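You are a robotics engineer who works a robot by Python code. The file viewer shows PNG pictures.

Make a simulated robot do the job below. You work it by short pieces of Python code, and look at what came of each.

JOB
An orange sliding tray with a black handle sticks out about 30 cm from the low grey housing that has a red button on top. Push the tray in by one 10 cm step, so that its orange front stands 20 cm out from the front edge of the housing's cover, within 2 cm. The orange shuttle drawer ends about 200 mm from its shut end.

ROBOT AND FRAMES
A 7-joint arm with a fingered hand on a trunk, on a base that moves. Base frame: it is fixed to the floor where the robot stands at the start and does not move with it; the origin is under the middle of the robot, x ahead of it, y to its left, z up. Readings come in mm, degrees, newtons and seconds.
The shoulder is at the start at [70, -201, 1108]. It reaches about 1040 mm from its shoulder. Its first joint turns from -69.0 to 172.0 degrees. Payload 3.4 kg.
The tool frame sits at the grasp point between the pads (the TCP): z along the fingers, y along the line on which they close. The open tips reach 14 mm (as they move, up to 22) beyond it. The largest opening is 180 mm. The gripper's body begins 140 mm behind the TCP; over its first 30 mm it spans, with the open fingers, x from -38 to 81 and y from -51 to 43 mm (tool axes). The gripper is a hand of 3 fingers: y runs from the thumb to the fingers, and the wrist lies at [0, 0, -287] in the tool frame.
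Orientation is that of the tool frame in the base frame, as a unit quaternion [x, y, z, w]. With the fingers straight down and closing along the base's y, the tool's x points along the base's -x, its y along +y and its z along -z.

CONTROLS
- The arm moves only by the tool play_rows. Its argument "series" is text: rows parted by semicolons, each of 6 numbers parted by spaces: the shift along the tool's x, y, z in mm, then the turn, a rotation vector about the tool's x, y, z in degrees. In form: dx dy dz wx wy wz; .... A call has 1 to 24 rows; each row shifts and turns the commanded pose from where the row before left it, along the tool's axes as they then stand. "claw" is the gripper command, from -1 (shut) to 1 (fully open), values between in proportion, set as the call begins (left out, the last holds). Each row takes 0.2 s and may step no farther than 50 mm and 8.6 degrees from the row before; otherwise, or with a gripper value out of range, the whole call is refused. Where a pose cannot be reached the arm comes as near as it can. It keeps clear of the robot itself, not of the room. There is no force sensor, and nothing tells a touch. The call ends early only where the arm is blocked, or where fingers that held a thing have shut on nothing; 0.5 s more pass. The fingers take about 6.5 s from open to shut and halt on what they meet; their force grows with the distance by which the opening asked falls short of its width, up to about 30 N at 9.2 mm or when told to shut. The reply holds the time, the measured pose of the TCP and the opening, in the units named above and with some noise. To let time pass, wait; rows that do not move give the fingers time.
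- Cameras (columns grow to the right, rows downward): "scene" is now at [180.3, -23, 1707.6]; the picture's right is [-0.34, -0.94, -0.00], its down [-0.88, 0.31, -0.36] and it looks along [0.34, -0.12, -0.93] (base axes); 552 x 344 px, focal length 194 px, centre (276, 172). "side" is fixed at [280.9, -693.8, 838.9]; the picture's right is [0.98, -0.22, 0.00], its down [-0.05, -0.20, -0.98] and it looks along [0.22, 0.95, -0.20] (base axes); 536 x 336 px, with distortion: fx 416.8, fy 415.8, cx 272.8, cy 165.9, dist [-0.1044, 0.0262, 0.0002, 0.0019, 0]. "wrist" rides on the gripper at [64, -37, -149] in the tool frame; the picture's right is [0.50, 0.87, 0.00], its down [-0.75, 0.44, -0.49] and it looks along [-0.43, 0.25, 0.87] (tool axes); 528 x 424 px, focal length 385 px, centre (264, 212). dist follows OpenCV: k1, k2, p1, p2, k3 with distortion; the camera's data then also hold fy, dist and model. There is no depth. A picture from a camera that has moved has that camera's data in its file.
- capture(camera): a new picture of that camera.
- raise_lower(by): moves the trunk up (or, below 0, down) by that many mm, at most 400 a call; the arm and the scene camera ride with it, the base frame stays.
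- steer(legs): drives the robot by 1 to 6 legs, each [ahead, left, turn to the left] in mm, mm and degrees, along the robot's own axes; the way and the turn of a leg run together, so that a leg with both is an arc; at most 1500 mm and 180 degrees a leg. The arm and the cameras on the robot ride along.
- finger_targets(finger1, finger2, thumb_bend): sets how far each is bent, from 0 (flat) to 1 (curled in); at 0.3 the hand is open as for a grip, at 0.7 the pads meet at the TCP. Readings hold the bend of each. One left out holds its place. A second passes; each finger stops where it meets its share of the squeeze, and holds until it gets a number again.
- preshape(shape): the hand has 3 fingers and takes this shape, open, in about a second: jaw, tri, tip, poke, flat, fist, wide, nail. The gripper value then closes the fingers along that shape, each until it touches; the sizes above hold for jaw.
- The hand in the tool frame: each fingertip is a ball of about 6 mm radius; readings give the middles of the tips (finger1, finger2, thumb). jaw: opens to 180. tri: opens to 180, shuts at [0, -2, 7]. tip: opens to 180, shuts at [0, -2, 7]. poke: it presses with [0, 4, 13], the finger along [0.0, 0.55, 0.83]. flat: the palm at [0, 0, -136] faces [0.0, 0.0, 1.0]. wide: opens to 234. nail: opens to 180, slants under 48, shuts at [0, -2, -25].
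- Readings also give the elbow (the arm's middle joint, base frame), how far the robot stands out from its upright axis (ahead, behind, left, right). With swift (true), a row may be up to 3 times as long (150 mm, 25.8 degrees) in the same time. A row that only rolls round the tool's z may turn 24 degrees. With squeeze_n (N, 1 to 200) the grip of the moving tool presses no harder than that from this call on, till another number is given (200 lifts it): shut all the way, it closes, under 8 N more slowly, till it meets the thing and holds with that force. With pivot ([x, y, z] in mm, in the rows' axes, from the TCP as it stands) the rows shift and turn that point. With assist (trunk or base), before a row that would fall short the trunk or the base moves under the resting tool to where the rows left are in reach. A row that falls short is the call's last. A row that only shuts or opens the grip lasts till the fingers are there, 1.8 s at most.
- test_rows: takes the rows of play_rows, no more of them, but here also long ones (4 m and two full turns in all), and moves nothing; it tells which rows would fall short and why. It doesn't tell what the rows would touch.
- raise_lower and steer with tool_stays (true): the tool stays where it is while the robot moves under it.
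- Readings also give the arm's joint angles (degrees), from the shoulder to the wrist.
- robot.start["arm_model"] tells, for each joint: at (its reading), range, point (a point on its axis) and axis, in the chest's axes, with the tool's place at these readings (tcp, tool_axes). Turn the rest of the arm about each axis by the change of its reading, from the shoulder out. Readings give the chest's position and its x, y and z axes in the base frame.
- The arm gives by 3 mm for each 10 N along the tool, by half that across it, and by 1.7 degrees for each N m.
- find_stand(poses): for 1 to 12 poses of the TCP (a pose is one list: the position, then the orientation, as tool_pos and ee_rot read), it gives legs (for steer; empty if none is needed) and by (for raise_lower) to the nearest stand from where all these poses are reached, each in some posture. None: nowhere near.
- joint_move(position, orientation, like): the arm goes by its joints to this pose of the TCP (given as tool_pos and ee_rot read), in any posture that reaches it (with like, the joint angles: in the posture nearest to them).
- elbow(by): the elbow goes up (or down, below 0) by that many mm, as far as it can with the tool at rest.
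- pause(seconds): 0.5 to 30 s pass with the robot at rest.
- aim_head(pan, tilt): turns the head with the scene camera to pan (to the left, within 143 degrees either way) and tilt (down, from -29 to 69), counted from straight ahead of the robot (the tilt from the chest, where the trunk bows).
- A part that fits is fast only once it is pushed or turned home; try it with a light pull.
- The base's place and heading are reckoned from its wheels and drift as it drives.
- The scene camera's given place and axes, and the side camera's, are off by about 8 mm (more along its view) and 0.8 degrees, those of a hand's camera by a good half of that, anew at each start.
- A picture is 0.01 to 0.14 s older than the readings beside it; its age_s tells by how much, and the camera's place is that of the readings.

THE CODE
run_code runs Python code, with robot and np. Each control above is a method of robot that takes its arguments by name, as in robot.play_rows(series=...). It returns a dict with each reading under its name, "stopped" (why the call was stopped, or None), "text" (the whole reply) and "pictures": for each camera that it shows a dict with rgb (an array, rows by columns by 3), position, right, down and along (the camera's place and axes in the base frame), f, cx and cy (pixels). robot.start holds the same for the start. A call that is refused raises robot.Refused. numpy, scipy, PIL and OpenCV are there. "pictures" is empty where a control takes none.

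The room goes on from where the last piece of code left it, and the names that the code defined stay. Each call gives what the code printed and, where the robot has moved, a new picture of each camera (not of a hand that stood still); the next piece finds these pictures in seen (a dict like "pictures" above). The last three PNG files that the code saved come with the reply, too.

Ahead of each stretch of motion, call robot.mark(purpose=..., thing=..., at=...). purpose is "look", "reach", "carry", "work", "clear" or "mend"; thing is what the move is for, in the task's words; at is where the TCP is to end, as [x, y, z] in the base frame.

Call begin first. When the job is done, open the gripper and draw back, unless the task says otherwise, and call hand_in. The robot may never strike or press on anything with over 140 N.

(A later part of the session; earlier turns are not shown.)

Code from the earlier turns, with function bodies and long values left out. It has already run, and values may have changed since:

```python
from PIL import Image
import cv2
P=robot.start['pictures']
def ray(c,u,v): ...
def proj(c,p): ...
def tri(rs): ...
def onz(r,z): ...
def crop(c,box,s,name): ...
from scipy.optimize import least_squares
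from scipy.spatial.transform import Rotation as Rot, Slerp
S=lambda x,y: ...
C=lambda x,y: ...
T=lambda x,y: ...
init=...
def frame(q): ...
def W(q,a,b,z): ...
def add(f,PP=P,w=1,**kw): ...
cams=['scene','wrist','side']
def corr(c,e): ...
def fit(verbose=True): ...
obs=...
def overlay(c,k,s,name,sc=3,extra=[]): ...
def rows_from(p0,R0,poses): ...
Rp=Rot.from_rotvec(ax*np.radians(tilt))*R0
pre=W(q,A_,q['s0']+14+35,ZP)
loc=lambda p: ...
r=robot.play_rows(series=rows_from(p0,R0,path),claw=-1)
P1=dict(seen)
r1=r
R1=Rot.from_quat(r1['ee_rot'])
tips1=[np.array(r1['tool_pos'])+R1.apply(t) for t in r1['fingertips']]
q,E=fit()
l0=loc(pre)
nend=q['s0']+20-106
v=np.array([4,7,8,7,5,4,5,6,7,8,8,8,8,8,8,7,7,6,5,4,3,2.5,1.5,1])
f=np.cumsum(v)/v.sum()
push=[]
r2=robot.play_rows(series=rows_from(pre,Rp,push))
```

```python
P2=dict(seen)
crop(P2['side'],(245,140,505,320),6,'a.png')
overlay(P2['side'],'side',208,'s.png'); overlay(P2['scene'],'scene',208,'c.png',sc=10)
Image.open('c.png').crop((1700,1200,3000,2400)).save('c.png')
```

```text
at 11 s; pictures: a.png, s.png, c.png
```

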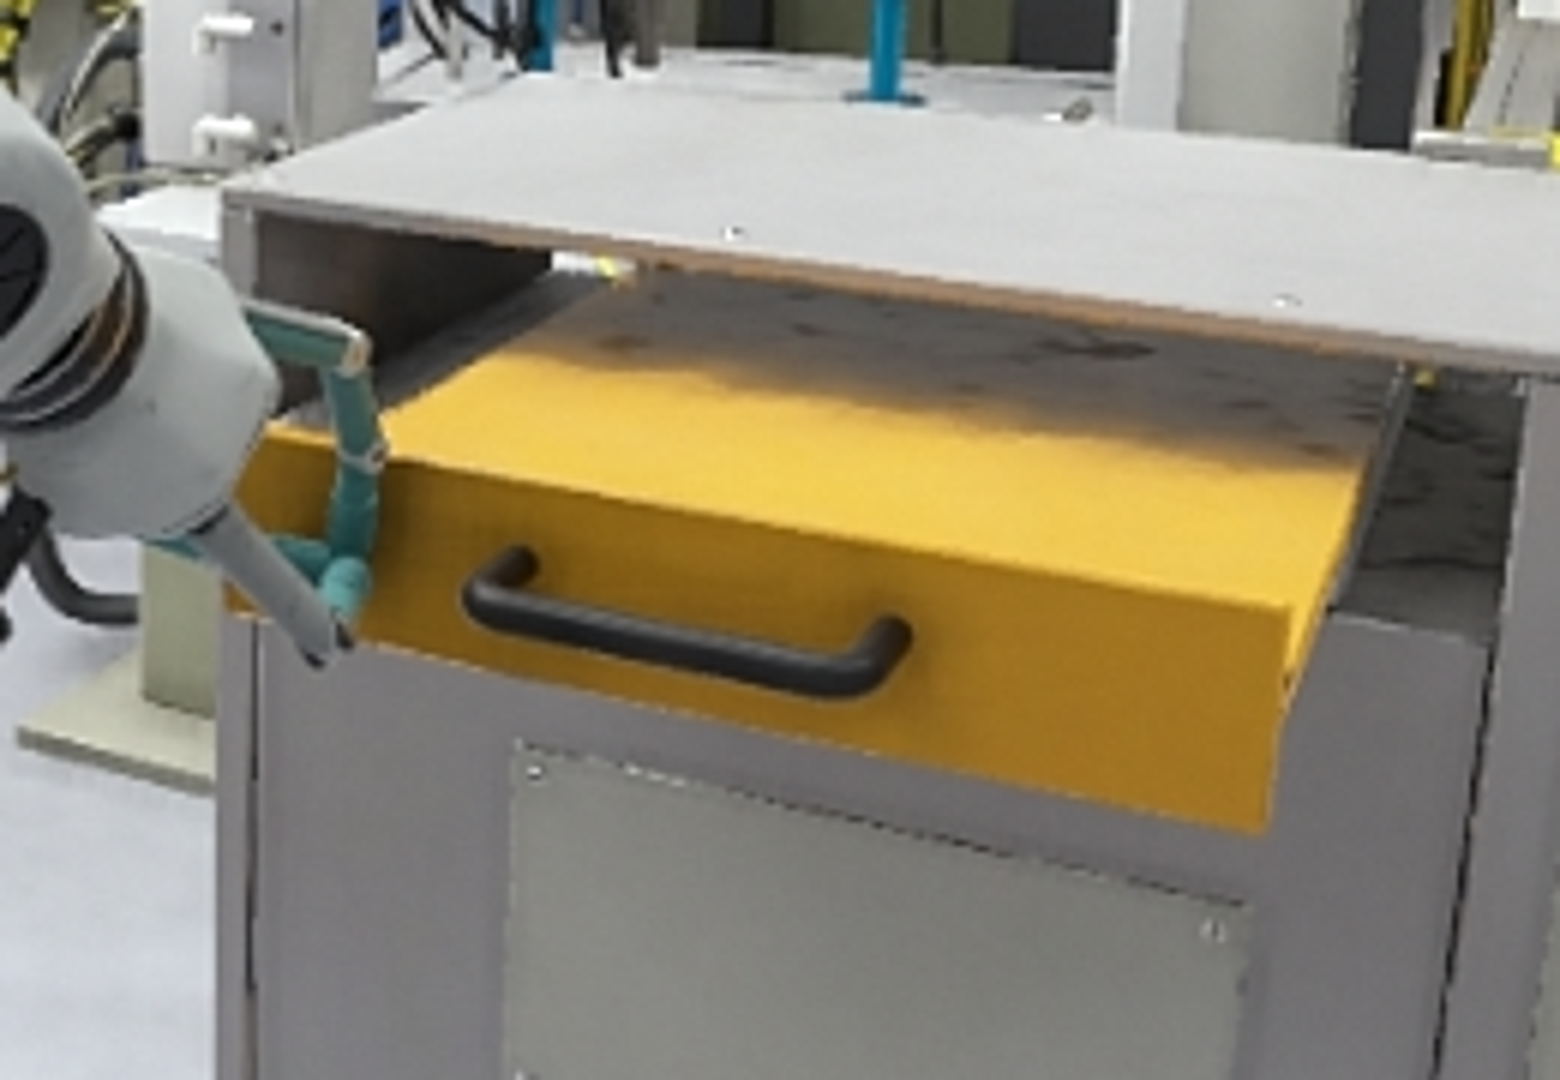

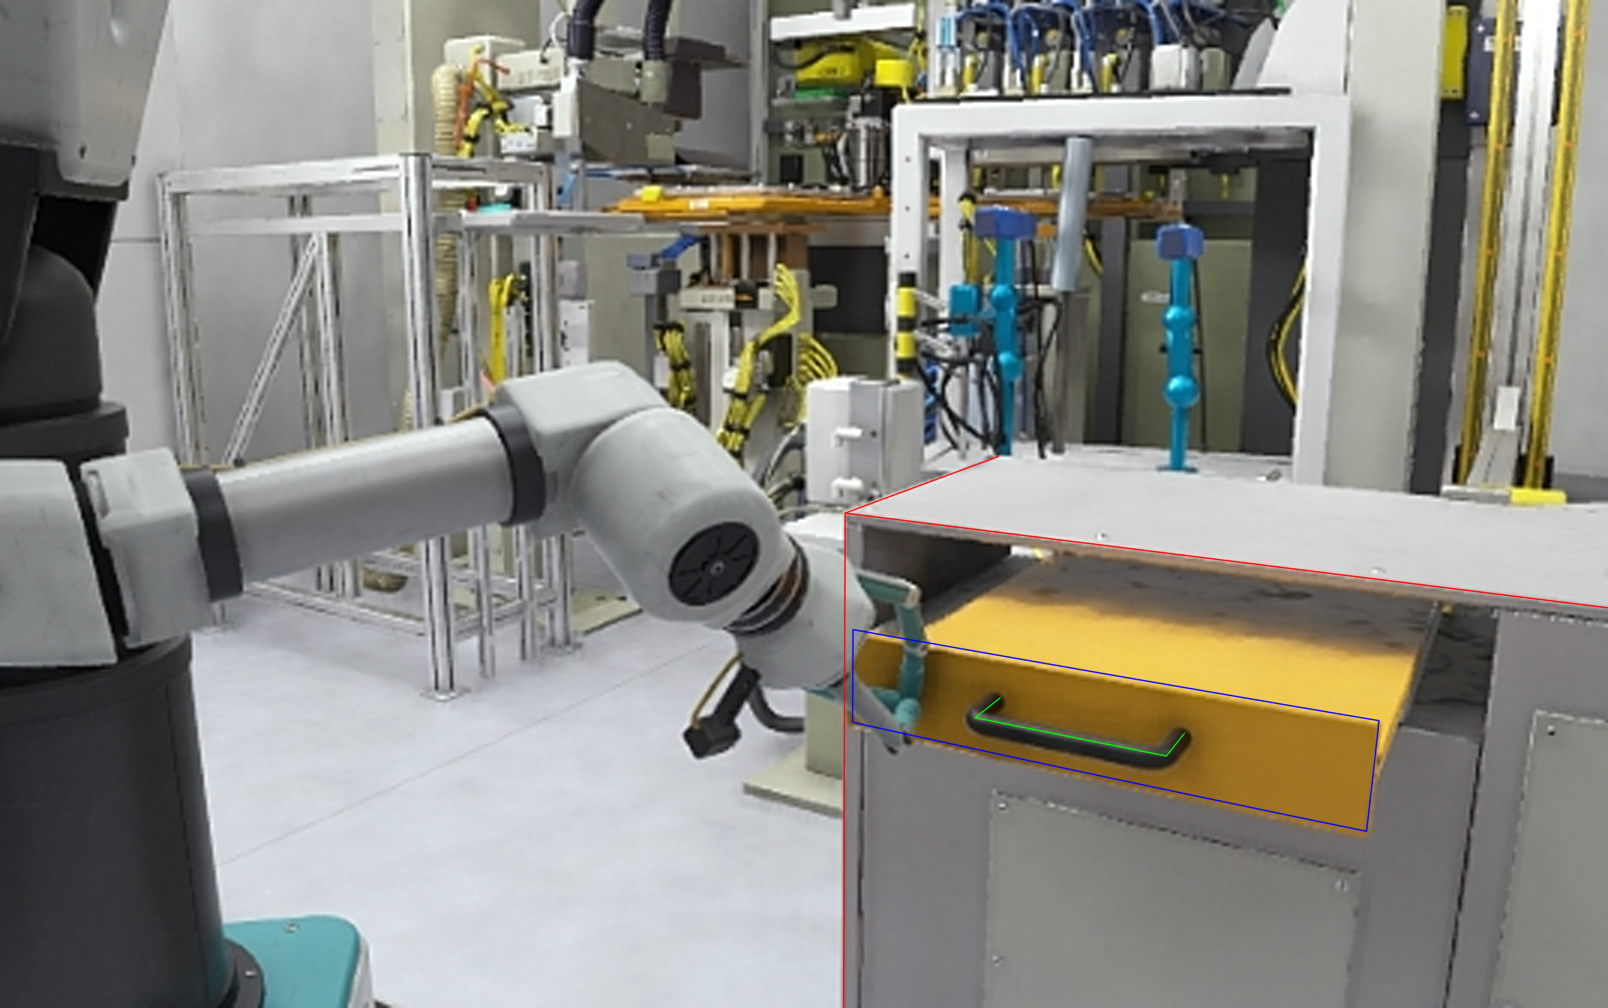

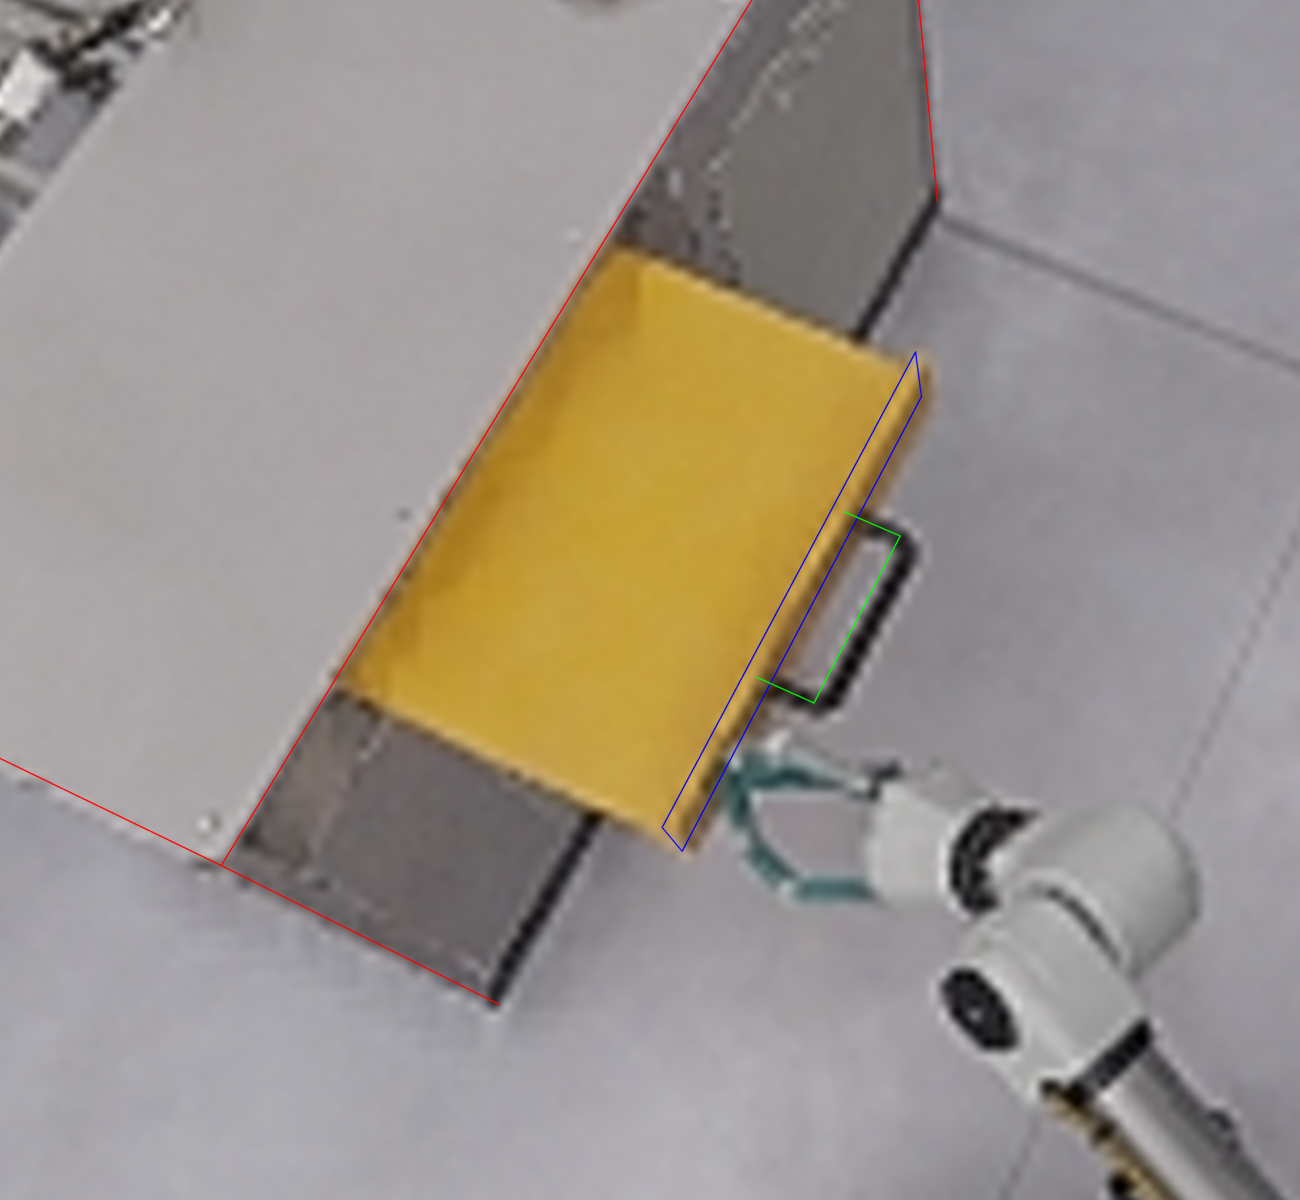

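```python
init['s2']=210; n0=len(obs)
add(lambda q:W(q,q['c'],q['s2'],q['zt']),PP=P2,side=S(1286,607),scene=C(925,358))
add(lambda q:W(q,q['c'],q['s2'],q['zb']),PP=P2,side=S(1263,832))
add(lambda q:W(q,q['b'],q['s2'],q['zb']),PP=P2,side=S(230,611),wrist=(356,92.5))
add(lambda q:W(q,q['b'],q['s2'],q['zt']),PP=P2,wrist=(392,239.5))
add(lambda q:W(q,q['hb'],q['s2'],q['hz']),PP=P2,side=S(519,562))
add(lambda q:W(q,q['hc'],q['s2'],q['hz']),PP=P2,side=S(893,636))
q,E=fit()
for k in cams:
    f=lambda s:np.concatenate([proj(corr(c,E[k]),g({**q,'s2':s[0]}))-uv for g,kk,c,uv,w in obs[n0:] if kk==k])
    print(k,least_squares(f,[210.]).x)
overlay(P2['wrist'],'wrist',q['s2'],'w.png')
```

```text
{'x': (536.7, 1.4), 'y': (337.4, 2.5), 'yaw': (-43.4, 0.2), 'h': (607.7, 1.7), 'd': (343.4, 4.4), 'L': (868.9, 7.7), 'a1': (17.4, 0.9), 'a2': (225.2, 1.5), 'a3': (434.8, 2.2), 'm': (19.5, 1.1), 'b': (124.2, 1.6), 'c': (465.6, 2.3), 's0': (311.9, 2.1), 'zt': (577.9, 1.1), 'zb': (509.2, 1.0), 'hb': (234.2, 1.8), 'hc': (355.7, 2.2), 'hz': (548.4, 1.1), 'ho': (39.5, 2.7), 's2': (212.6, 2.4)}
{'scene': array([ 1. , -3.3,  6.7,  0.2,  0.5, -0.7]), 'wrist': array([-0.1, -1.2,  2.2, -0.9, -0. , -0.6]), 'side': array([ 2.8, -1. , -7.3,  0.2, -0.2,  0. ])}
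[[-0.2 -0.4  0.2  0.6 -0.1  0.9 -0.   0.1  0.1  0.  -0.2  0.3 -0.5 -0.3
  -0.5  0.1  1.   0.4 -0.4 -0.4  0.1  0.6 -0.1  1.3 -0.3 -1.2 -0.1  1.1
   0.5  0.7 -0.4 -0.  -0.  -0.4 -0.7 -0.7 -1.3 -0.2  0.9  0.2]
 [ 0.2 -1.5  0.  -0.1  1.4  0.5 -0.1 -0.1  0.8  0.5  0.9  0.2  0.3 -0.5
  -0.7  0.9 -0.8 -0.6 -0.   0.7 -0.   1.1 -0.4  0.5 -0.7 -1.1 -0.3  3.
   1.2 -0.  -0.2  0.   0.2 -0.5 -0.4 -0.2 -0.7 -2.9  0.  -0.8]]
scene [214.8]
wrist [212.4]
side [213.1]
at 11 s; pictures: w.png
```

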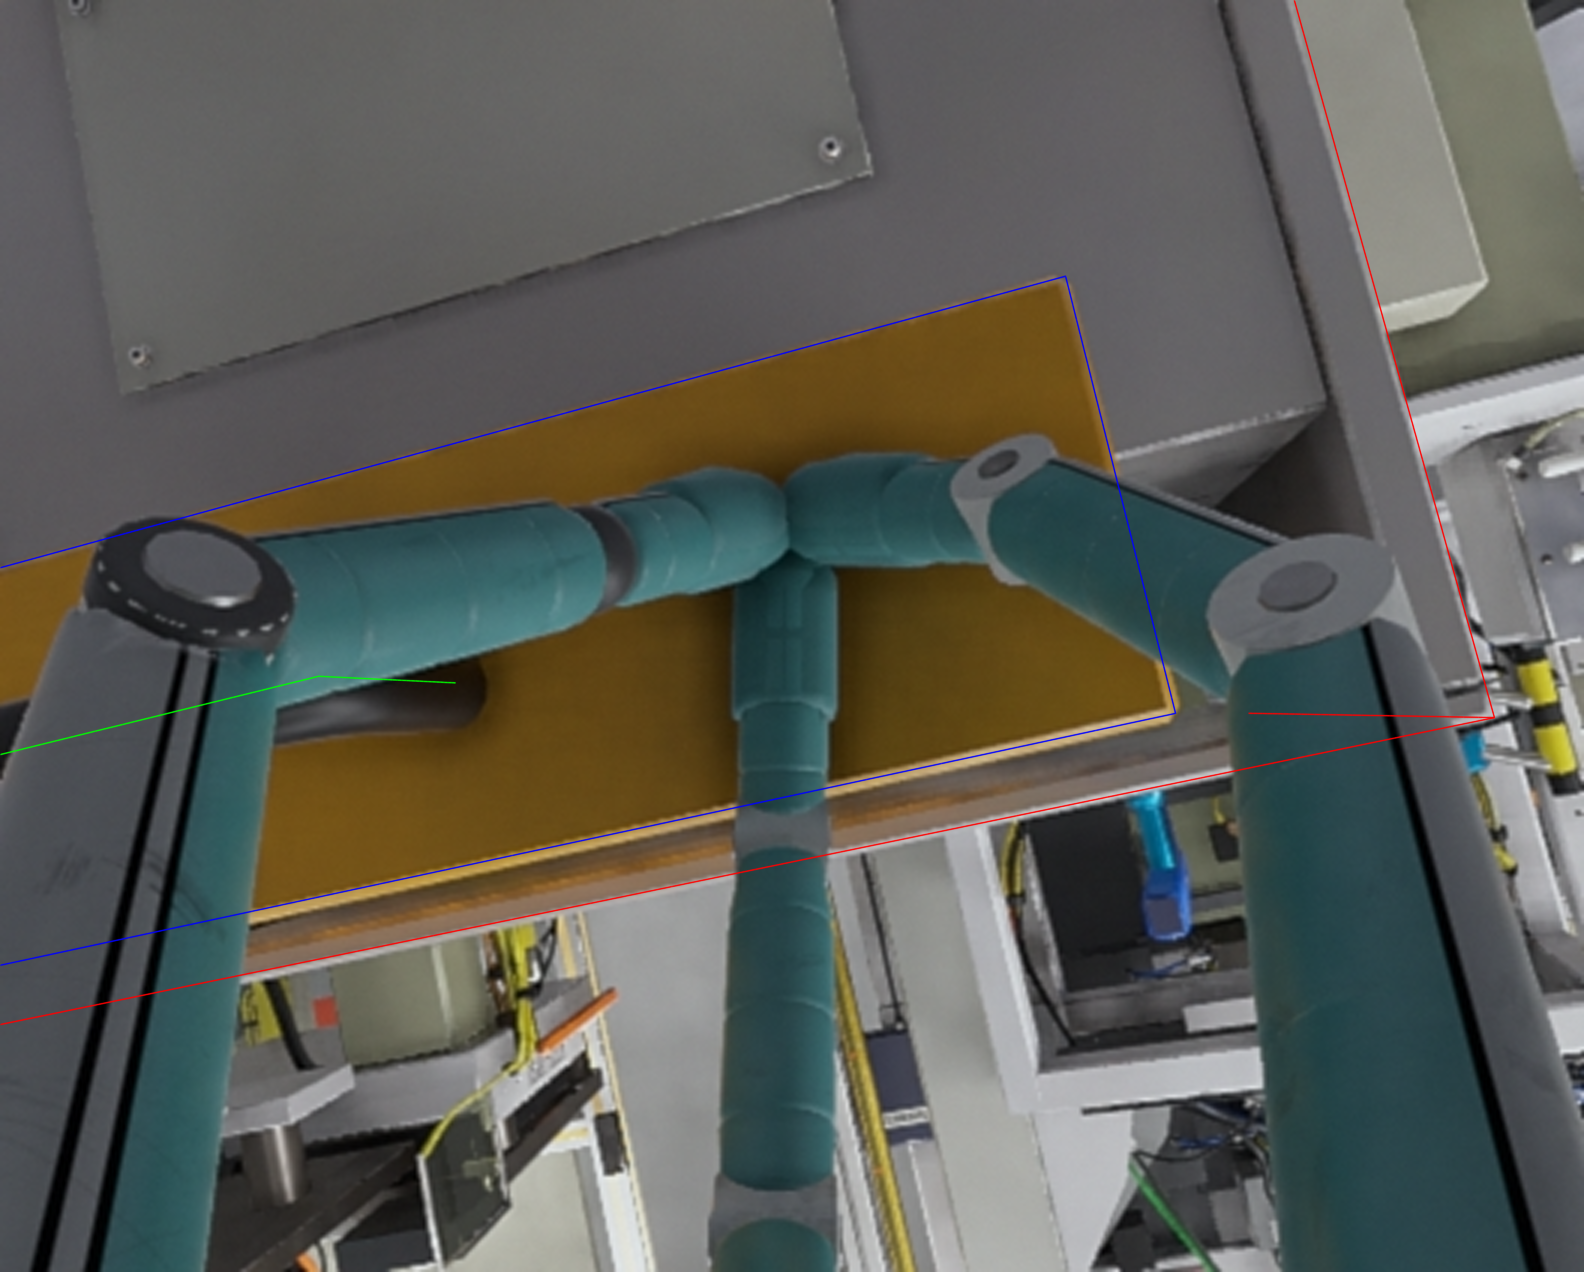

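```python
o,u,n=frame(q)
pe=push[-1][0]
fin=[(pe-n*d,Rp) for d in (2,4.5,6,7)]
pf=fin[-1][0]; back=[]
for t in (.05,.14,.27,.43,.6,.76,.89,.97,1):
    back.append((pf+n*125*t+np.array([0,0,70*t*t]),Rp))
tt=robot.test_rows(series=rows_from(pe,Rp,fin+back))['text']; print(tt)
if 'every row is in reach' in tt:
    robot.mark(purpose='work',thing='orange sliding tray',at=[float(v) for v in pf])
    r3=robot.play_rows(series=rows_from(pe,Rp,fin)); print(r3['stopped'],loc(np.array(r3['tool_pos'])))
    robot.mark(purpose='clear',thing='orange sliding tray',at=[float(v) for v in back[-1][0]])
    r4=robot.play_rows(series=rows_from(pf,Rp,back),claw=1); print(r4['text'])
```

```text
every row is in reach
fingertips at the last pose, as now bent (base frame): [[423.0, -25.0, 609.0], [431.0, -28.0, 617.0], [429.0, -34.0, 609.0]]
None [173.3 223.2 544.7]
t: 14.8
tool_pos: [424.4, -32.6, 616.3]
ee_rot: [0.0, 0.887, 0.332, 0.32]
width: 179.0
shape: jaw
bend: [0.3, 0.3, 0.3]
fingertips: [[82.3, 48.4, 6.5], [-84.2, 47.5, 7.3], [0.1, -97.6, 6.5]]
joint angles: [-21.0, 12.5, -17.2, 134.7, 27.0, -52.5, -75.0]
elbow: [-95.9, -275.7, 767.2]
joints allow a turn about the tool's z of: [70.0, -240.0]
trunk travel left (down, up): [-217.0, 325.0]
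robot x, y, heading: [-1.5, -5.1, 0.1]
stands out: [497.0, 280.0, 267.0, 346.0]
chest position: [51.1, -3.4, 1111.0]
chest axes: [[0.9859, 0.0005, -0.1673], [0.0, 1.0, 0.0031], [0.1673, -0.003, 0.9859]]
head pan, tilt: [-19.6, 68.8]
at 15 s; pictures: scene, wrist, side
```

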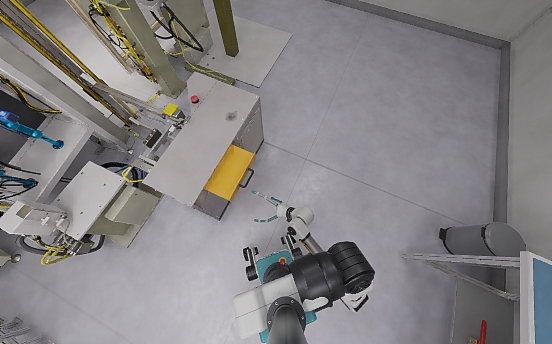

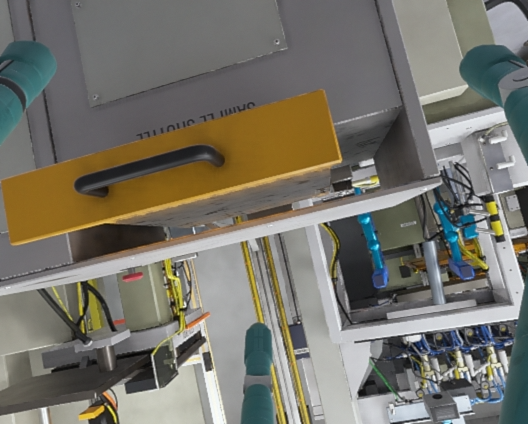

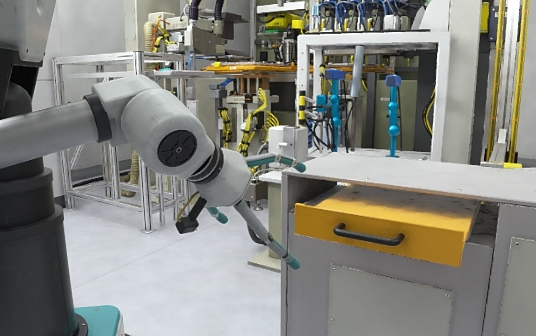

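```python
P3=dict(seen)
crop(P3['side'],(245,140,505,320),6,'a.png')
print(list(r3['pictures']),list(r4['pictures']),r3['t'])
ims=[p['side']['rgb'][180:300,260:500] for p in (P2,r3['pictures'],r4['pictures'],P3) if 'side' in p]
im=Image.fromarray(np.vstack(ims)); im.resize((im.width*3,im.height*3),Image.BICUBIC).save('seq.png')
overlay(P3['wrist'],'wrist',160,'w.png')
```

```text
[] [] 12.4
at 15 s; pictures: a.png, seq.png, w.png
```

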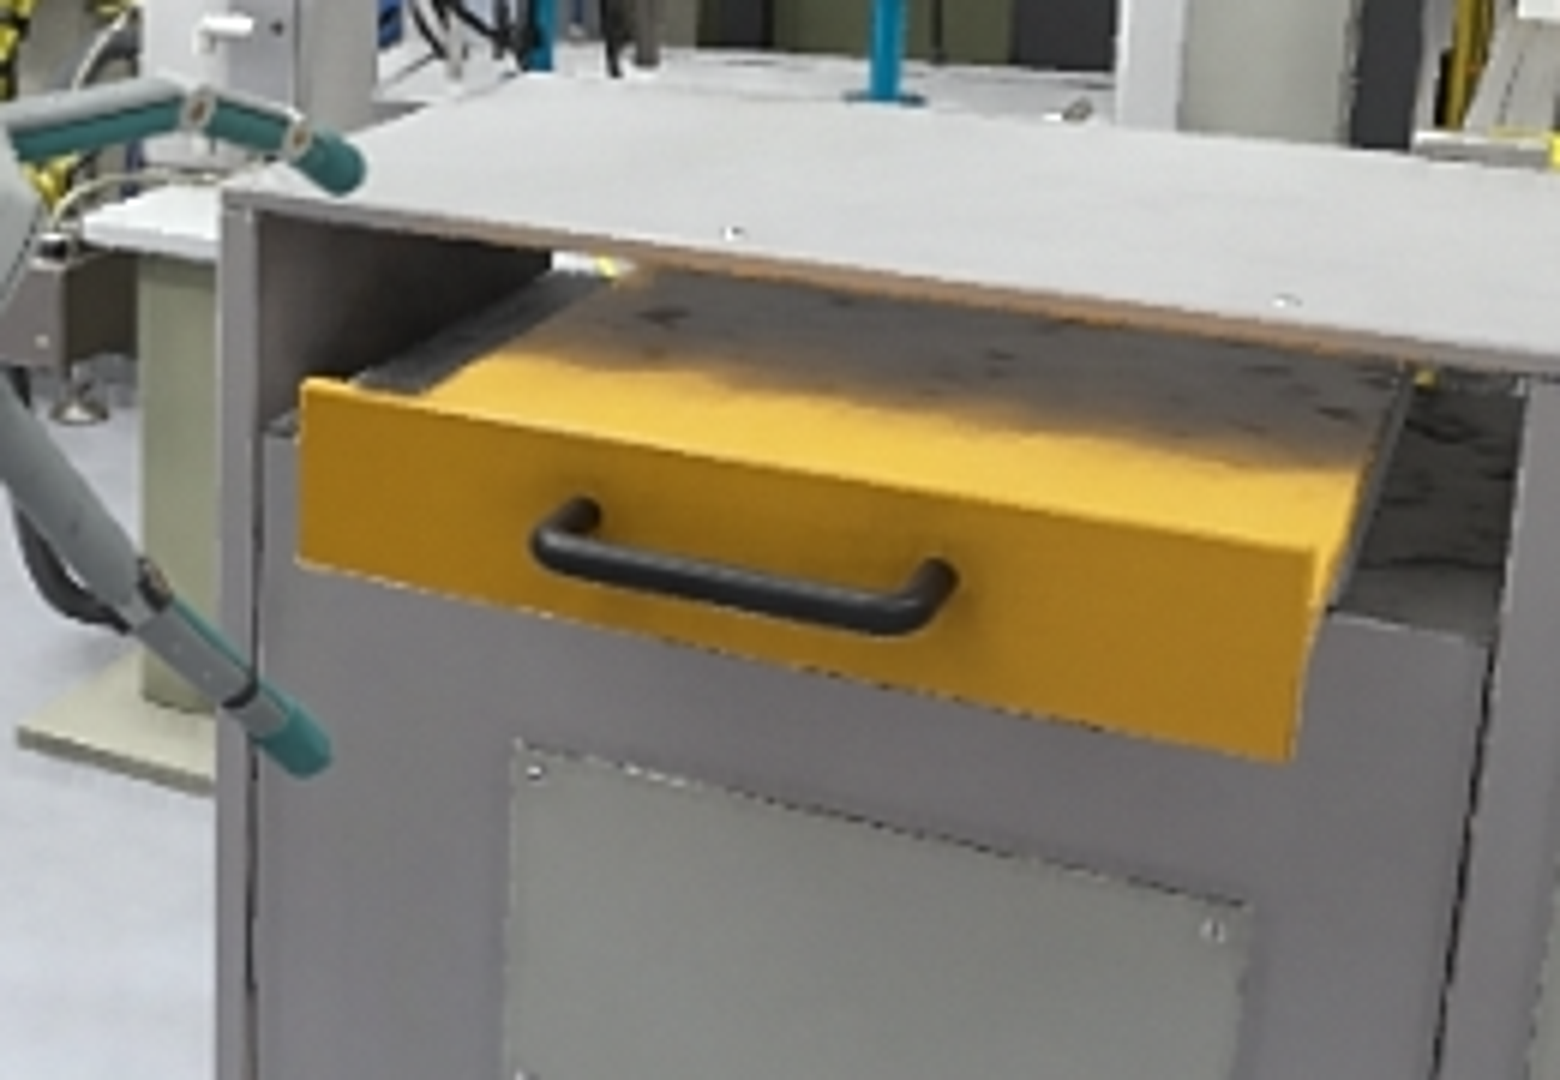

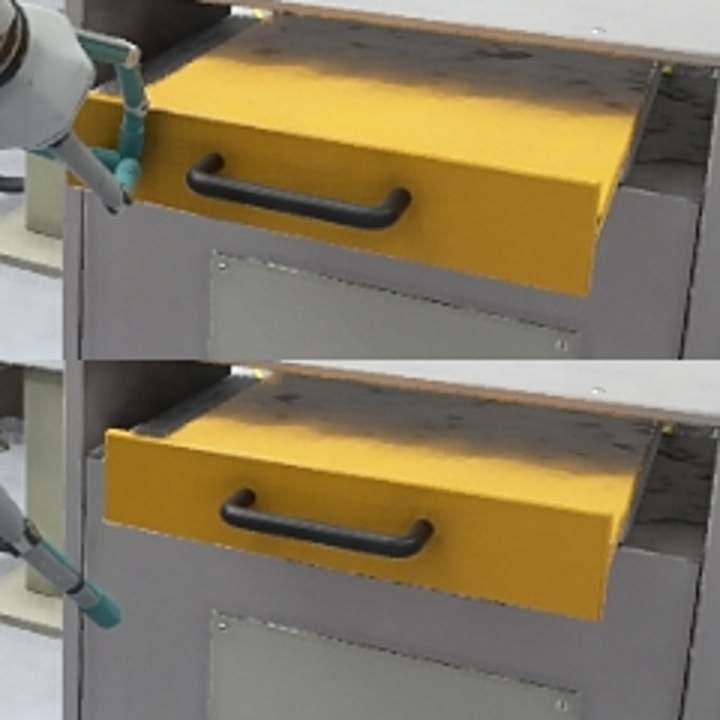

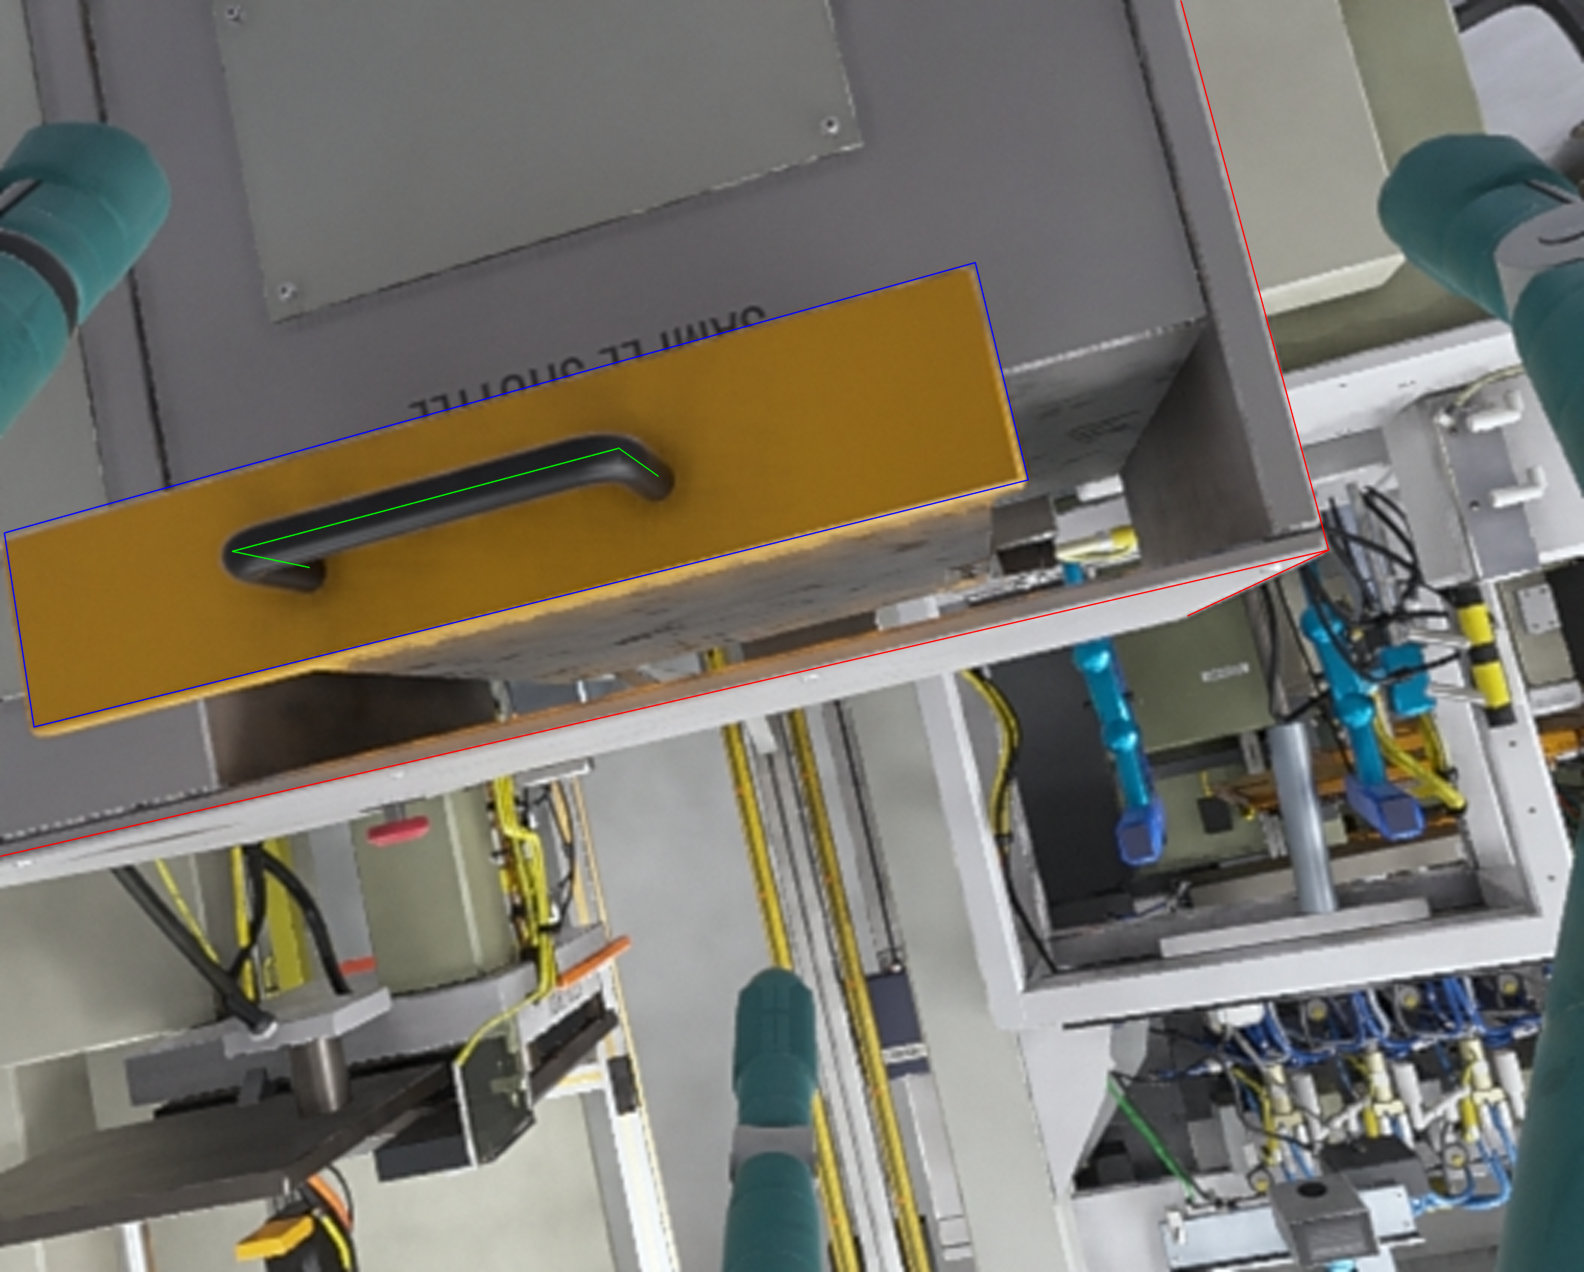

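```python
import time; time.sleep(1)
c=robot.capture(camera='side'); a=c['pictures']['side']['rgb'].astype(np.float32).mean(2); b=P3['side']['rgb'].astype(np.float32).mean(2)
print(c['t'],'handle shift px',cv2.phaseCorrelate(a[212:256,322:414].copy(),b[212:256,322:414].copy()))
init['s3']=160
add(lambda q:W(q,q['c'],q['s3'],q['zt']),PP=P3,side=S(1313,549),wrist=T(33,729))
add(lambda q:W(q,q['c'],q['s3'],q['zb']),PP=P3,side=S(1291,762),wrist=T(4,539))
add(lambda q:W(q,q['b'],q['s3'],q['zb']),PP=P3,side=S(300,563),wrist=T(973,266))
add(lambda q:W(q,q['b'],q['s3'],q['zt']),PP=P3,side=S(302,386),wrist=T(1026,482))
add(lambda q:W(q,0,0,q['h']),PP=P3,wrist=T(1326,550))
add(lambda q:W(q,q['a2'],-q['m'],q['h']+1),PP=P3,wrist=T(810,677))
add(lambda q:W(q,q['a3'],-q['m'],q['h']+1),PP=P3,wrist=T(399,773))
add(lambda q:W(q,q['hb'],q['s3'],q['hz']),PP=P3,side=S(583,512),wrist=T(654,481))
add(lambda q:W(q,q['hc'],q['s3'],q['hz']),PP=P3,side=S(940,577),wrist=T(307,573))
q,E=fit(); o,u,n=frame(q)
R4=Rot.from_quat(r4['ee_rot'])
print(loc(np.array(r4['tool_pos'])),[loc(np.array(r4['tool_pos'])+R4.apply(t)) for t in r4['fingertips']])
```

```text
Traceback (most recent call last):
  File "code14", line 4, in <module>
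    print(c['t'],'handle shift px',cv2.phaseCorrelate(a[212:256,322:414].copy(),b[212:256,322:414].copy()))
          ~^^^^^
KeyError: 't'
at 15 s; pictures: none, as the robot has not moved
```

```python
print('handle shift px',cv2.phaseCorrelate(a[212:256,322:414].copy(),b[212:256,322:414].copy()), np.abs(a-b)[212:256,322:414].mean())
init['s3']=160
add(lambda q:W(q,q['c'],q['s3'],q['zt']),PP=P3,side=S(1313,549),wrist=T(33,729))
add(lambda q:W(q,q['c'],q['s3'],q['zb']),PP=P3,side=S(1291,762),wrist=T(4,539))
add(lambda q:W(q,q['b'],q['s3'],q['zb']),PP=P3,side=S(300,563),wrist=T(973,266))
add(lambda q:W(q,q['b'],q['s3'],q['zt']),PP=P3,side=S(302,386),wrist=T(1026,482))
add(lambda q:W(q,0,0,q['h']),PP=P3,wrist=T(1326,550))
add(lambda q:W(q,q['a2'],-q['m'],q['h']+1),PP=P3,wrist=T(810,677))
add(lambda q:W(q,q['a3'],-q['m'],q['h']+1),PP=P3,wrist=T(399,773))
add(lambda q:W(q,q['hb'],q['s3'],q['hz']),PP=P3,side=S(583,512),wrist=T(654,481))
add(lambda q:W(q,q['hc'],q['s3'],q['hz']),PP=P3,side=S(940,577),wrist=T(307,573))
q,E=fit(); o,u,n=frame(q)
R4=Rot.from_quat(r4['ee_rot'])
print(loc(np.array(r4['tool_pos'])),[loc(np.array(r4['tool_pos'])+R4.apply(t)) for t in r4['fingertips']])
```

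```text
handle shift px ((-0.043428048335499625, 0.5096287159880006), 1.0024259198870924) 0.7817029
{'x': (536.7, 1.2), 'y': (337.5, 1.4), 'yaw': (-43.5, 0.1), 'h': (608.0, 0.9), 'd': (341.9, 4.2), 'L': (870.0, 7.1), 'a1': (17.4, 0.8), 'a2': (225.9, 0.9), 'a3': (434.7, 1.4), 'm': (19.4, 1.0), 'b': (125.1, 0.7), 'c': (467.1, 1.3), 's0': (312.9, 1.3), 'zt': (578.3, 0.8), 'zb': (509.6, 0.8), 'hb': (235.9, 0.9), 'hc': (357.5, 1.1), 'hz': (549.0, 0.8), 'ho': (39.8, 2.6), 's2': (214.2, 1.4), 's3': (159.7, 1.5)}
{'scene': array([ 0.9, -3.5,  5. ,  0.2,  0.6, -0.6]), 'wrist': array([-0.7, -0.6,  0.4, -0.8,  0. , -0.5]), 'side': array([ 3.1, -0.3, -8.4,  0.3, -0.2,  0.1])}
[[-0.3 -0.3 -0.1  0.9 -0.   0.9 -0.1 -0.3  0.4  0.5 -0.5  0.2 -1.  -0.3
  -0.9 -0.3  1.1  0.5 -0.3 -0.3  0.4  0.5 -0.1  1.4 -0.4 -1.2 -0.1  1.7
   0.6  0.1 -0.3 -0.   0.2 -0.1 -0.3 -1.1 -2.  -0.3  1.1  0.6 -0.6 -0.
  -1.  -0.5 -0.1  0.1 -0.2  0.2  0.3  0.5 -0.8  0.8  1.1  0.2  0.4]
 [ 0.2 -1.6  0.1  0.1  1.5  0.5 -0.3  0.1  0.7  0.7  0.6  0.2  0.2 -0.5
  -0.4  0.9 -0.7 -0.6  0.1  0.5 -0.1  1.1 -0.4  0.7 -0.8 -1.  -0.2  2.7
   1.8  0.8 -0.3  0.   0.4 -0.5  0.  -0.  -0.7 -3.2  0.1 -0.7 -0.1  1.
  -0.5 -1.1 -0.   0.2 -0.5  0.1  0.6 -0.4 -0.4  0.3 -0.3 -0.1 -0.6]]
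[173.5 345.7 616.3] [array([ 80.6, 352.5, 594.3]), array([201.6, 286.7, 687.9]), array([240.9, 381.3, 555. ])]
at 15 s; pictures: none, as the robot has not moved
```

```python
s=q['s3']
robot.mark(purpose='mend',thing='black handle of the orange tray',at=[float(v) for v in W(q,288,s+26,538)])
r5=robot.finger_targets(finger2=0.72); print(r5['bend'],r5['fingertips'])
pc=back[-1][0]
offs=[Rp.apply(t) for t in r5['fingertips']]
t0=loc(pc+offs[1]); print(t0)
from scipy.interpolate import PchipInterpolator
way=np.array([t0,[258,s+95,612],[286,s+42,590],[290,s+20,566],[290,s+17,535]])
ip=PchipInterpolator([0,.42,.66,.82,1],way)
N=18; hook=[]
for i in range(1,N+1):
    t=i/N; t=.5*t+.5*t*t*(3-2*t)
    hook.append((W(q,*ip(t))-offs[1],Rp))
def seg(p,a,b):
    t=np.clip((p-a)@(b-a)/((b-a)@(b-a)),0,1); return np.linalg.norm(p-a-t*(b-a))
def clear(p,s):
    l=loc(p); H=np.array([[q['hb'],s,q['hz']],[q['hb'],s+40,q['hz']],[q['hc'],s+40,q['hz']],[q['hc'],s,q['hz']]])
    dh=min(seg(l,H[i],H[i+1]) for i in range(3))-7
    dp=np.linalg.norm(l-np.clip(l,[q['b'],0,q['zb']],[q['c'],s,q['zt']]))
    return min(dh,dp)-8
cl=np.array([[clear(p+f,s) for f in offs] for p,_ in hook]); print(cl.T)
tt=robot.test_rows(series=rows_from(pc,Rp,hook+[(hook[-1][0]+n*55,Rp)]))['text']; print(tt)
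if cl.min()>5 and 'every row is in reach' in tt:
    robot.mark(purpose='mend',thing='black handle of the orange tray',at=[float(v) for v in hook[-1][0]])
    r6=robot.play_rows(series=rows_from(pc,Rp,hook)); print(r6['text'])
    ft=lambda r:[loc(np.array(r['tool_pos'])+Rot.from_quat(r['ee_rot']).apply(t)) for t in r['fingertips']]
    print(ft(r6))
```

```text
[0.3, 0.7, 0.3] [[82.3, 48.4, 6.5], [-5.3, 3.5, 6.3], [0.1, -97.6, 6.5]]
[175.8 336.5 616.5]
[[182.7 173.8 163.7 152.8 140.9 124.3 107.5  90.9  72.5  53.9  39.1  30.3
   25.8  25.8  26.1  25.3  24.8  24.7]
 [141.3 132.1 121.7 110.6  99.4  88.5  77.6  66.9  54.2  40.6  29.   20.8
   15.   10.8   7.7   7.5   9.1   9. ]
 [160.  152.6 143.7 133.4 121.9 109.3  95.8  81.7  65.9  50.3  38.5  32.2
   31.8  37.5  45.   52.3  59.1  63.5]]
every row is in reach
fingertips at the last pose, as now bent (base frame): [[507.0, 23.0, 511.0], [586.0, -31.0, 535.0], [604.0, -108.0, 473.0]]
t: 20.2
tool_pos: [616.6, 2.7, 534.3]
ee_rot: [0.0, 0.887, 0.333, 0.32]
width: 151.7
shape: fingers
bend: [0.3, 0.72, 0.3]
fingertips: [[82.3, 48.4, 6.5], [-0.5, -0.2, 3.9], [0.1, -97.6, 6.5]]
joint angles: [8.7, 6.8, -20.1, 99.6, 34.0, -47.6, -78.8]
elbow: [93.4, -234.4, 725.5]
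joints allow a turn about the tool's z of: [70.0, -280.0]
trunk travel left (down, up): [-217.0, 325.0]
robot x, y, heading: [-1.5, -5.1, 0.1]
stands out: [651.0, 280.0, 267.0, 304.0]
chest position: [53.6, -2.4, 1111.0]
chest axes: [[0.9856, 0.0005, -0.1692], [0.0, 1.0, 0.0028], [0.1692, -0.0028, 0.9856]]
head pan, tilt: [-19.6, 68.8]
[array([195.6, 194.5, 512.4]), array([289.1, 184.4, 532.2]), array([355.9, 223.1, 472.9])]
at 20 s; pictures: scene, wrist, side
```

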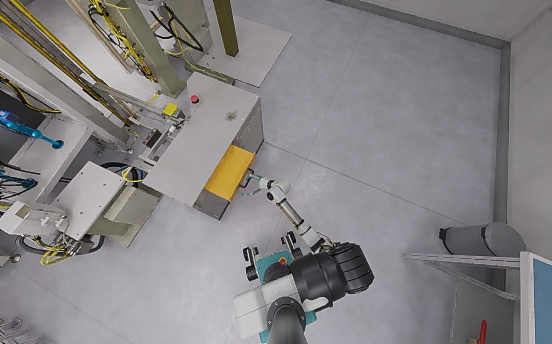

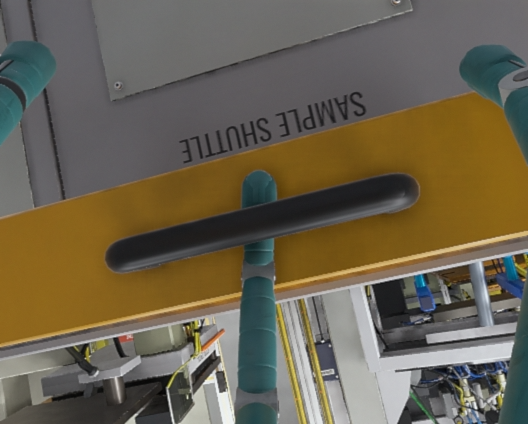

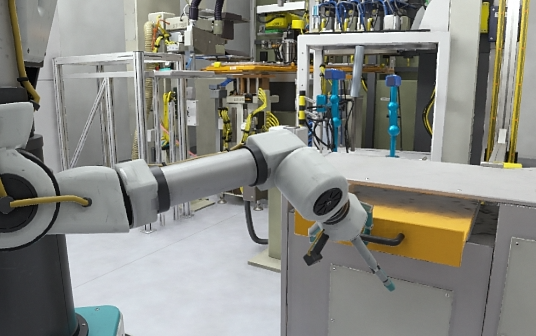

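```python
ph=hook[-1][0]
v=np.array([2,3,4,5,6,6,6,6,5,4,2.5,1.5,1]); pull=[(ph+n*d,Rp) for d in np.cumsum(v)]
robot.mark(purpose='mend',thing='orange sliding tray',at=[float(x) for x in pull[-1][0]])
r7=robot.play_rows(series=rows_from(ph,Rp,pull)); print(r7['stopped'],r7['bend'],ft(r7),loc(pull[-1][0]),loc(np.array(r7['tool_pos'])))
c=robot.capture(camera='side')['pictures']['side']; crop(c,(245,140,505,320),6,'a.png')
```

```text
None [0.3, 0.71, 0.3] [array([196.1, 244.1, 513.8]), array([291.3, 233.2, 536.1]), array([356.5, 272.5, 474.6])] [288.6 237.4 533.5] [289.  237.2 535.9]
at 23 s; pictures: scene, wrist, side, a.png
```

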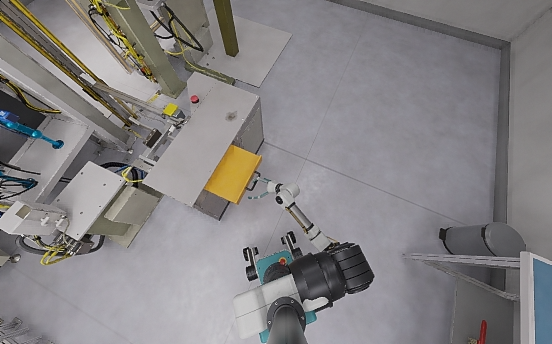

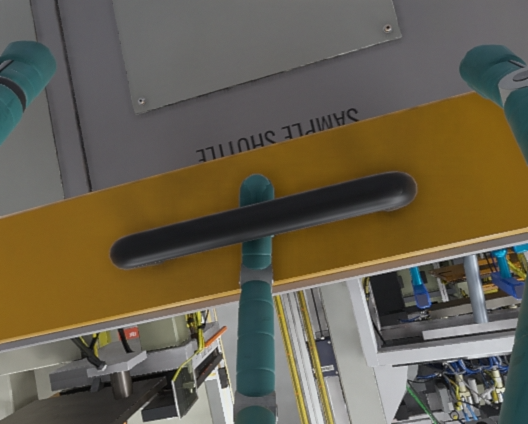

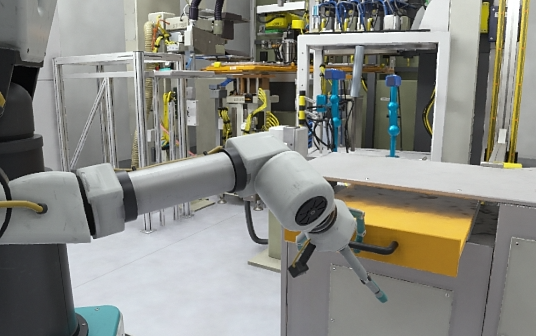

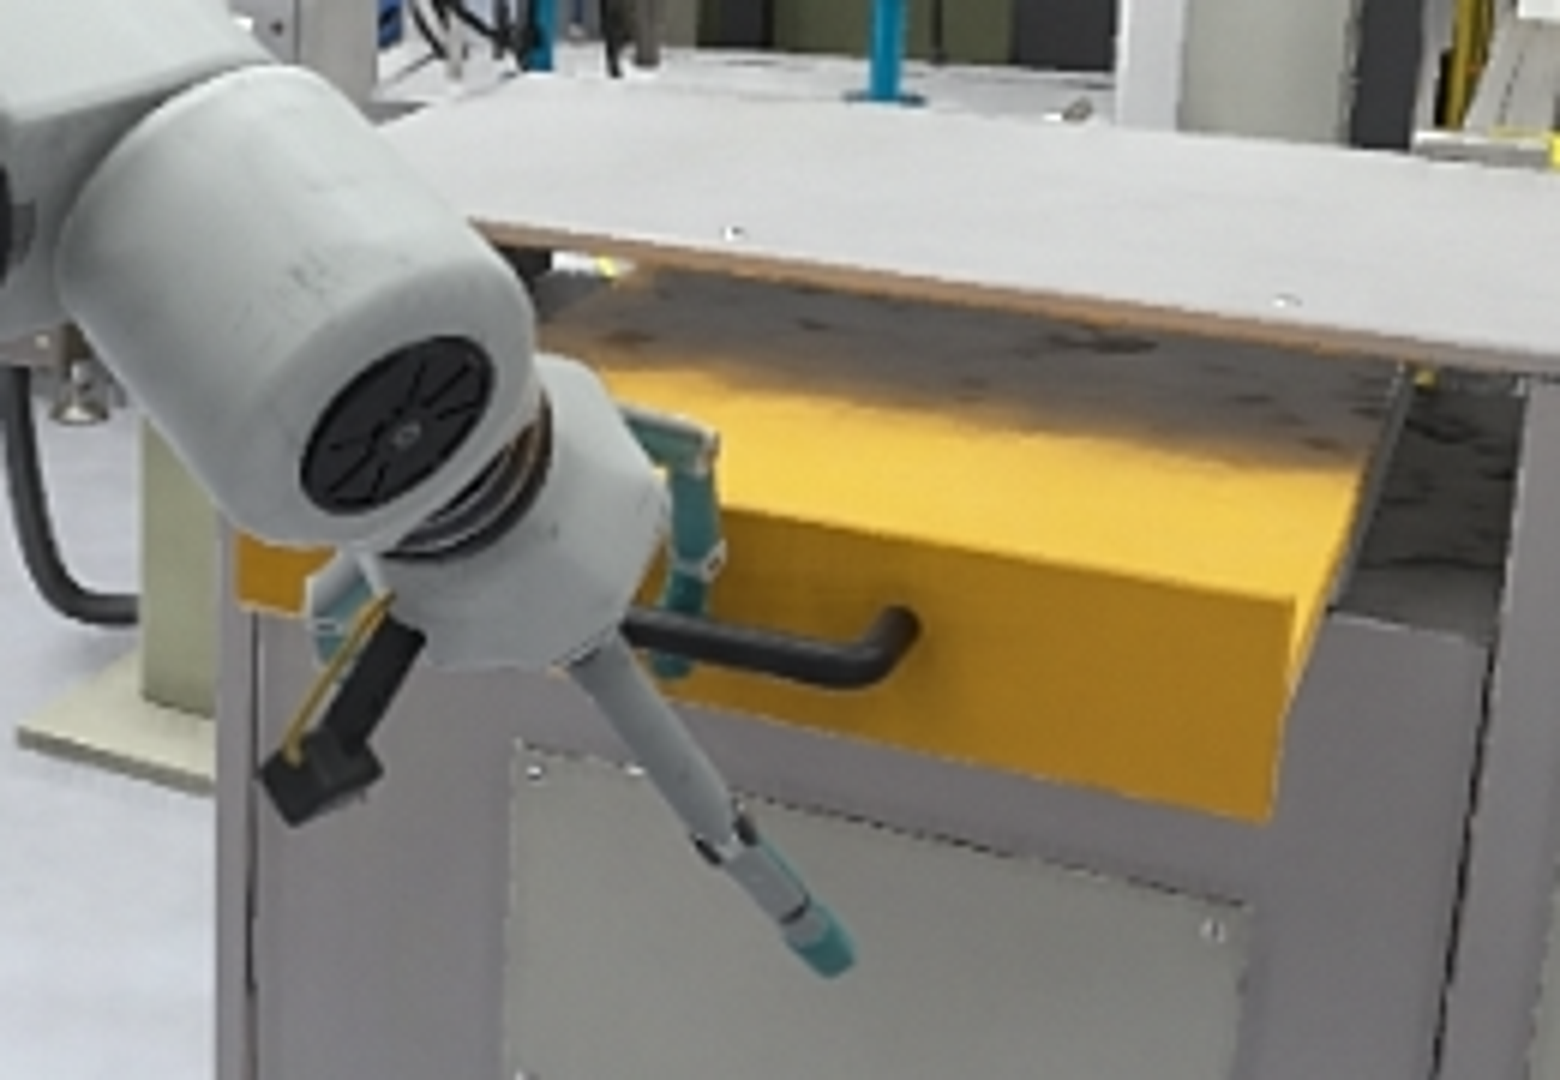

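```python
def meas(L,c=P['side']):
    cc=corr(c,E['side'])
    return least_squares(lambda s:np.concatenate([proj(cc,W(q,q[a],s[0],q[z]))-S(*uv) for a,z,uv in L]),[200.]).x[0]
s4=meas([('c','zt',(1292,599)),('c','zb',(1268,821)),('b','zb',(240,604)),('hc','hz',(900,625))]); print(s4)
pl=pull[-1][0]; l=loc(pl)
way=np.array([l,l+[0,-6,6],l+[0,-7.5,23],l+[0,-4,42],l+[-2,20,61],l+[-6,70,74]])
ip=PchipInterpolator([0,.2,.4,.58,.78,1],way)
out=[(W(q,*ip(i/12)),Rp) for i in range(1,13)]
offs=[Rp.apply(t) for t in r6['fingertips']]
print(np.array([[clear(p+f,s4) for f in offs] for p,_ in out]).T)
out2=[(out[-1][0]+(n*45+[0,0,12])*t,Rp) for t in (.3,.6,.82,.95,1)]
if abs(s4-204)<7:
    robot.mark(purpose='clear',thing='orange sliding tray',at=[float(x) for x in out2[-1][0]])
    r8=robot.play_rows(series=rows_from(pl,Rp,out)); print(r8['stopped'],ft(r8))
    if r8['stopped'] is None:
        r9=robot.play_rows(series=rows_from(out[-1][0],Rp,out2),claw=1); print(r9['text'])
    c=robot.capture(camera='side')['pictures']['side']; crop(c,(245,140,505,320),6,'a.png')
```

```text
205.86437956353677
[[27.4 25.1 24.  23.3 23.1 24.3 25.5 27.9 33.8 43.1 57.  75.4]
 [ 7.   6.6  5.2  4.1  5.5  9.  14.3 19.4 26.3 35.4 48.7 66.1]
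 [64.  60.4 55.8 48.5 40.7 33.  26.4 24.7 30.9 42.5 60.  81.9]]
None [array([187.9, 314.1, 586.9]), array([281.1, 312.3, 604.6]), array([348.2, 342.9, 547.6])]
t: 27.4
tool_pos: [496.8, -112.0, 620.4]
ee_rot: [0.0, 0.887, 0.332, 0.32]
width: 180.2
shape: jaw
bend: [0.3, 0.3, 0.3]
fingertips: [[82.3, 48.3, 7.4], [-82.7, 47.7, 8.0], [-0.5, -95.7, 7.3]]
joint angles: [-11.1, 21.7, -8.3, 129.0, 43.2, -54.6, -75.3]
elbow: [-28.3, -338.7, 758.6]
joints allow a turn about the tool's z of: [110.0, -270.0]
trunk travel left (down, up): [-217.0, 325.0]
robot x, y, heading: [-1.5, -5.1, 0.1]
stands out: [569.0, 280.0, 267.0, 414.0]
chest position: [52.2, -4.6, 1111.4]
chest axes: [[0.9858, 0.0006, -0.1681], [0.0, 1.0, 0.0037], [0.1681, -0.0036, 0.9858]]
head pan, tilt: [-19.6, 68.8]
at 27 s; pictures: scene, wrist, side, a.png
```

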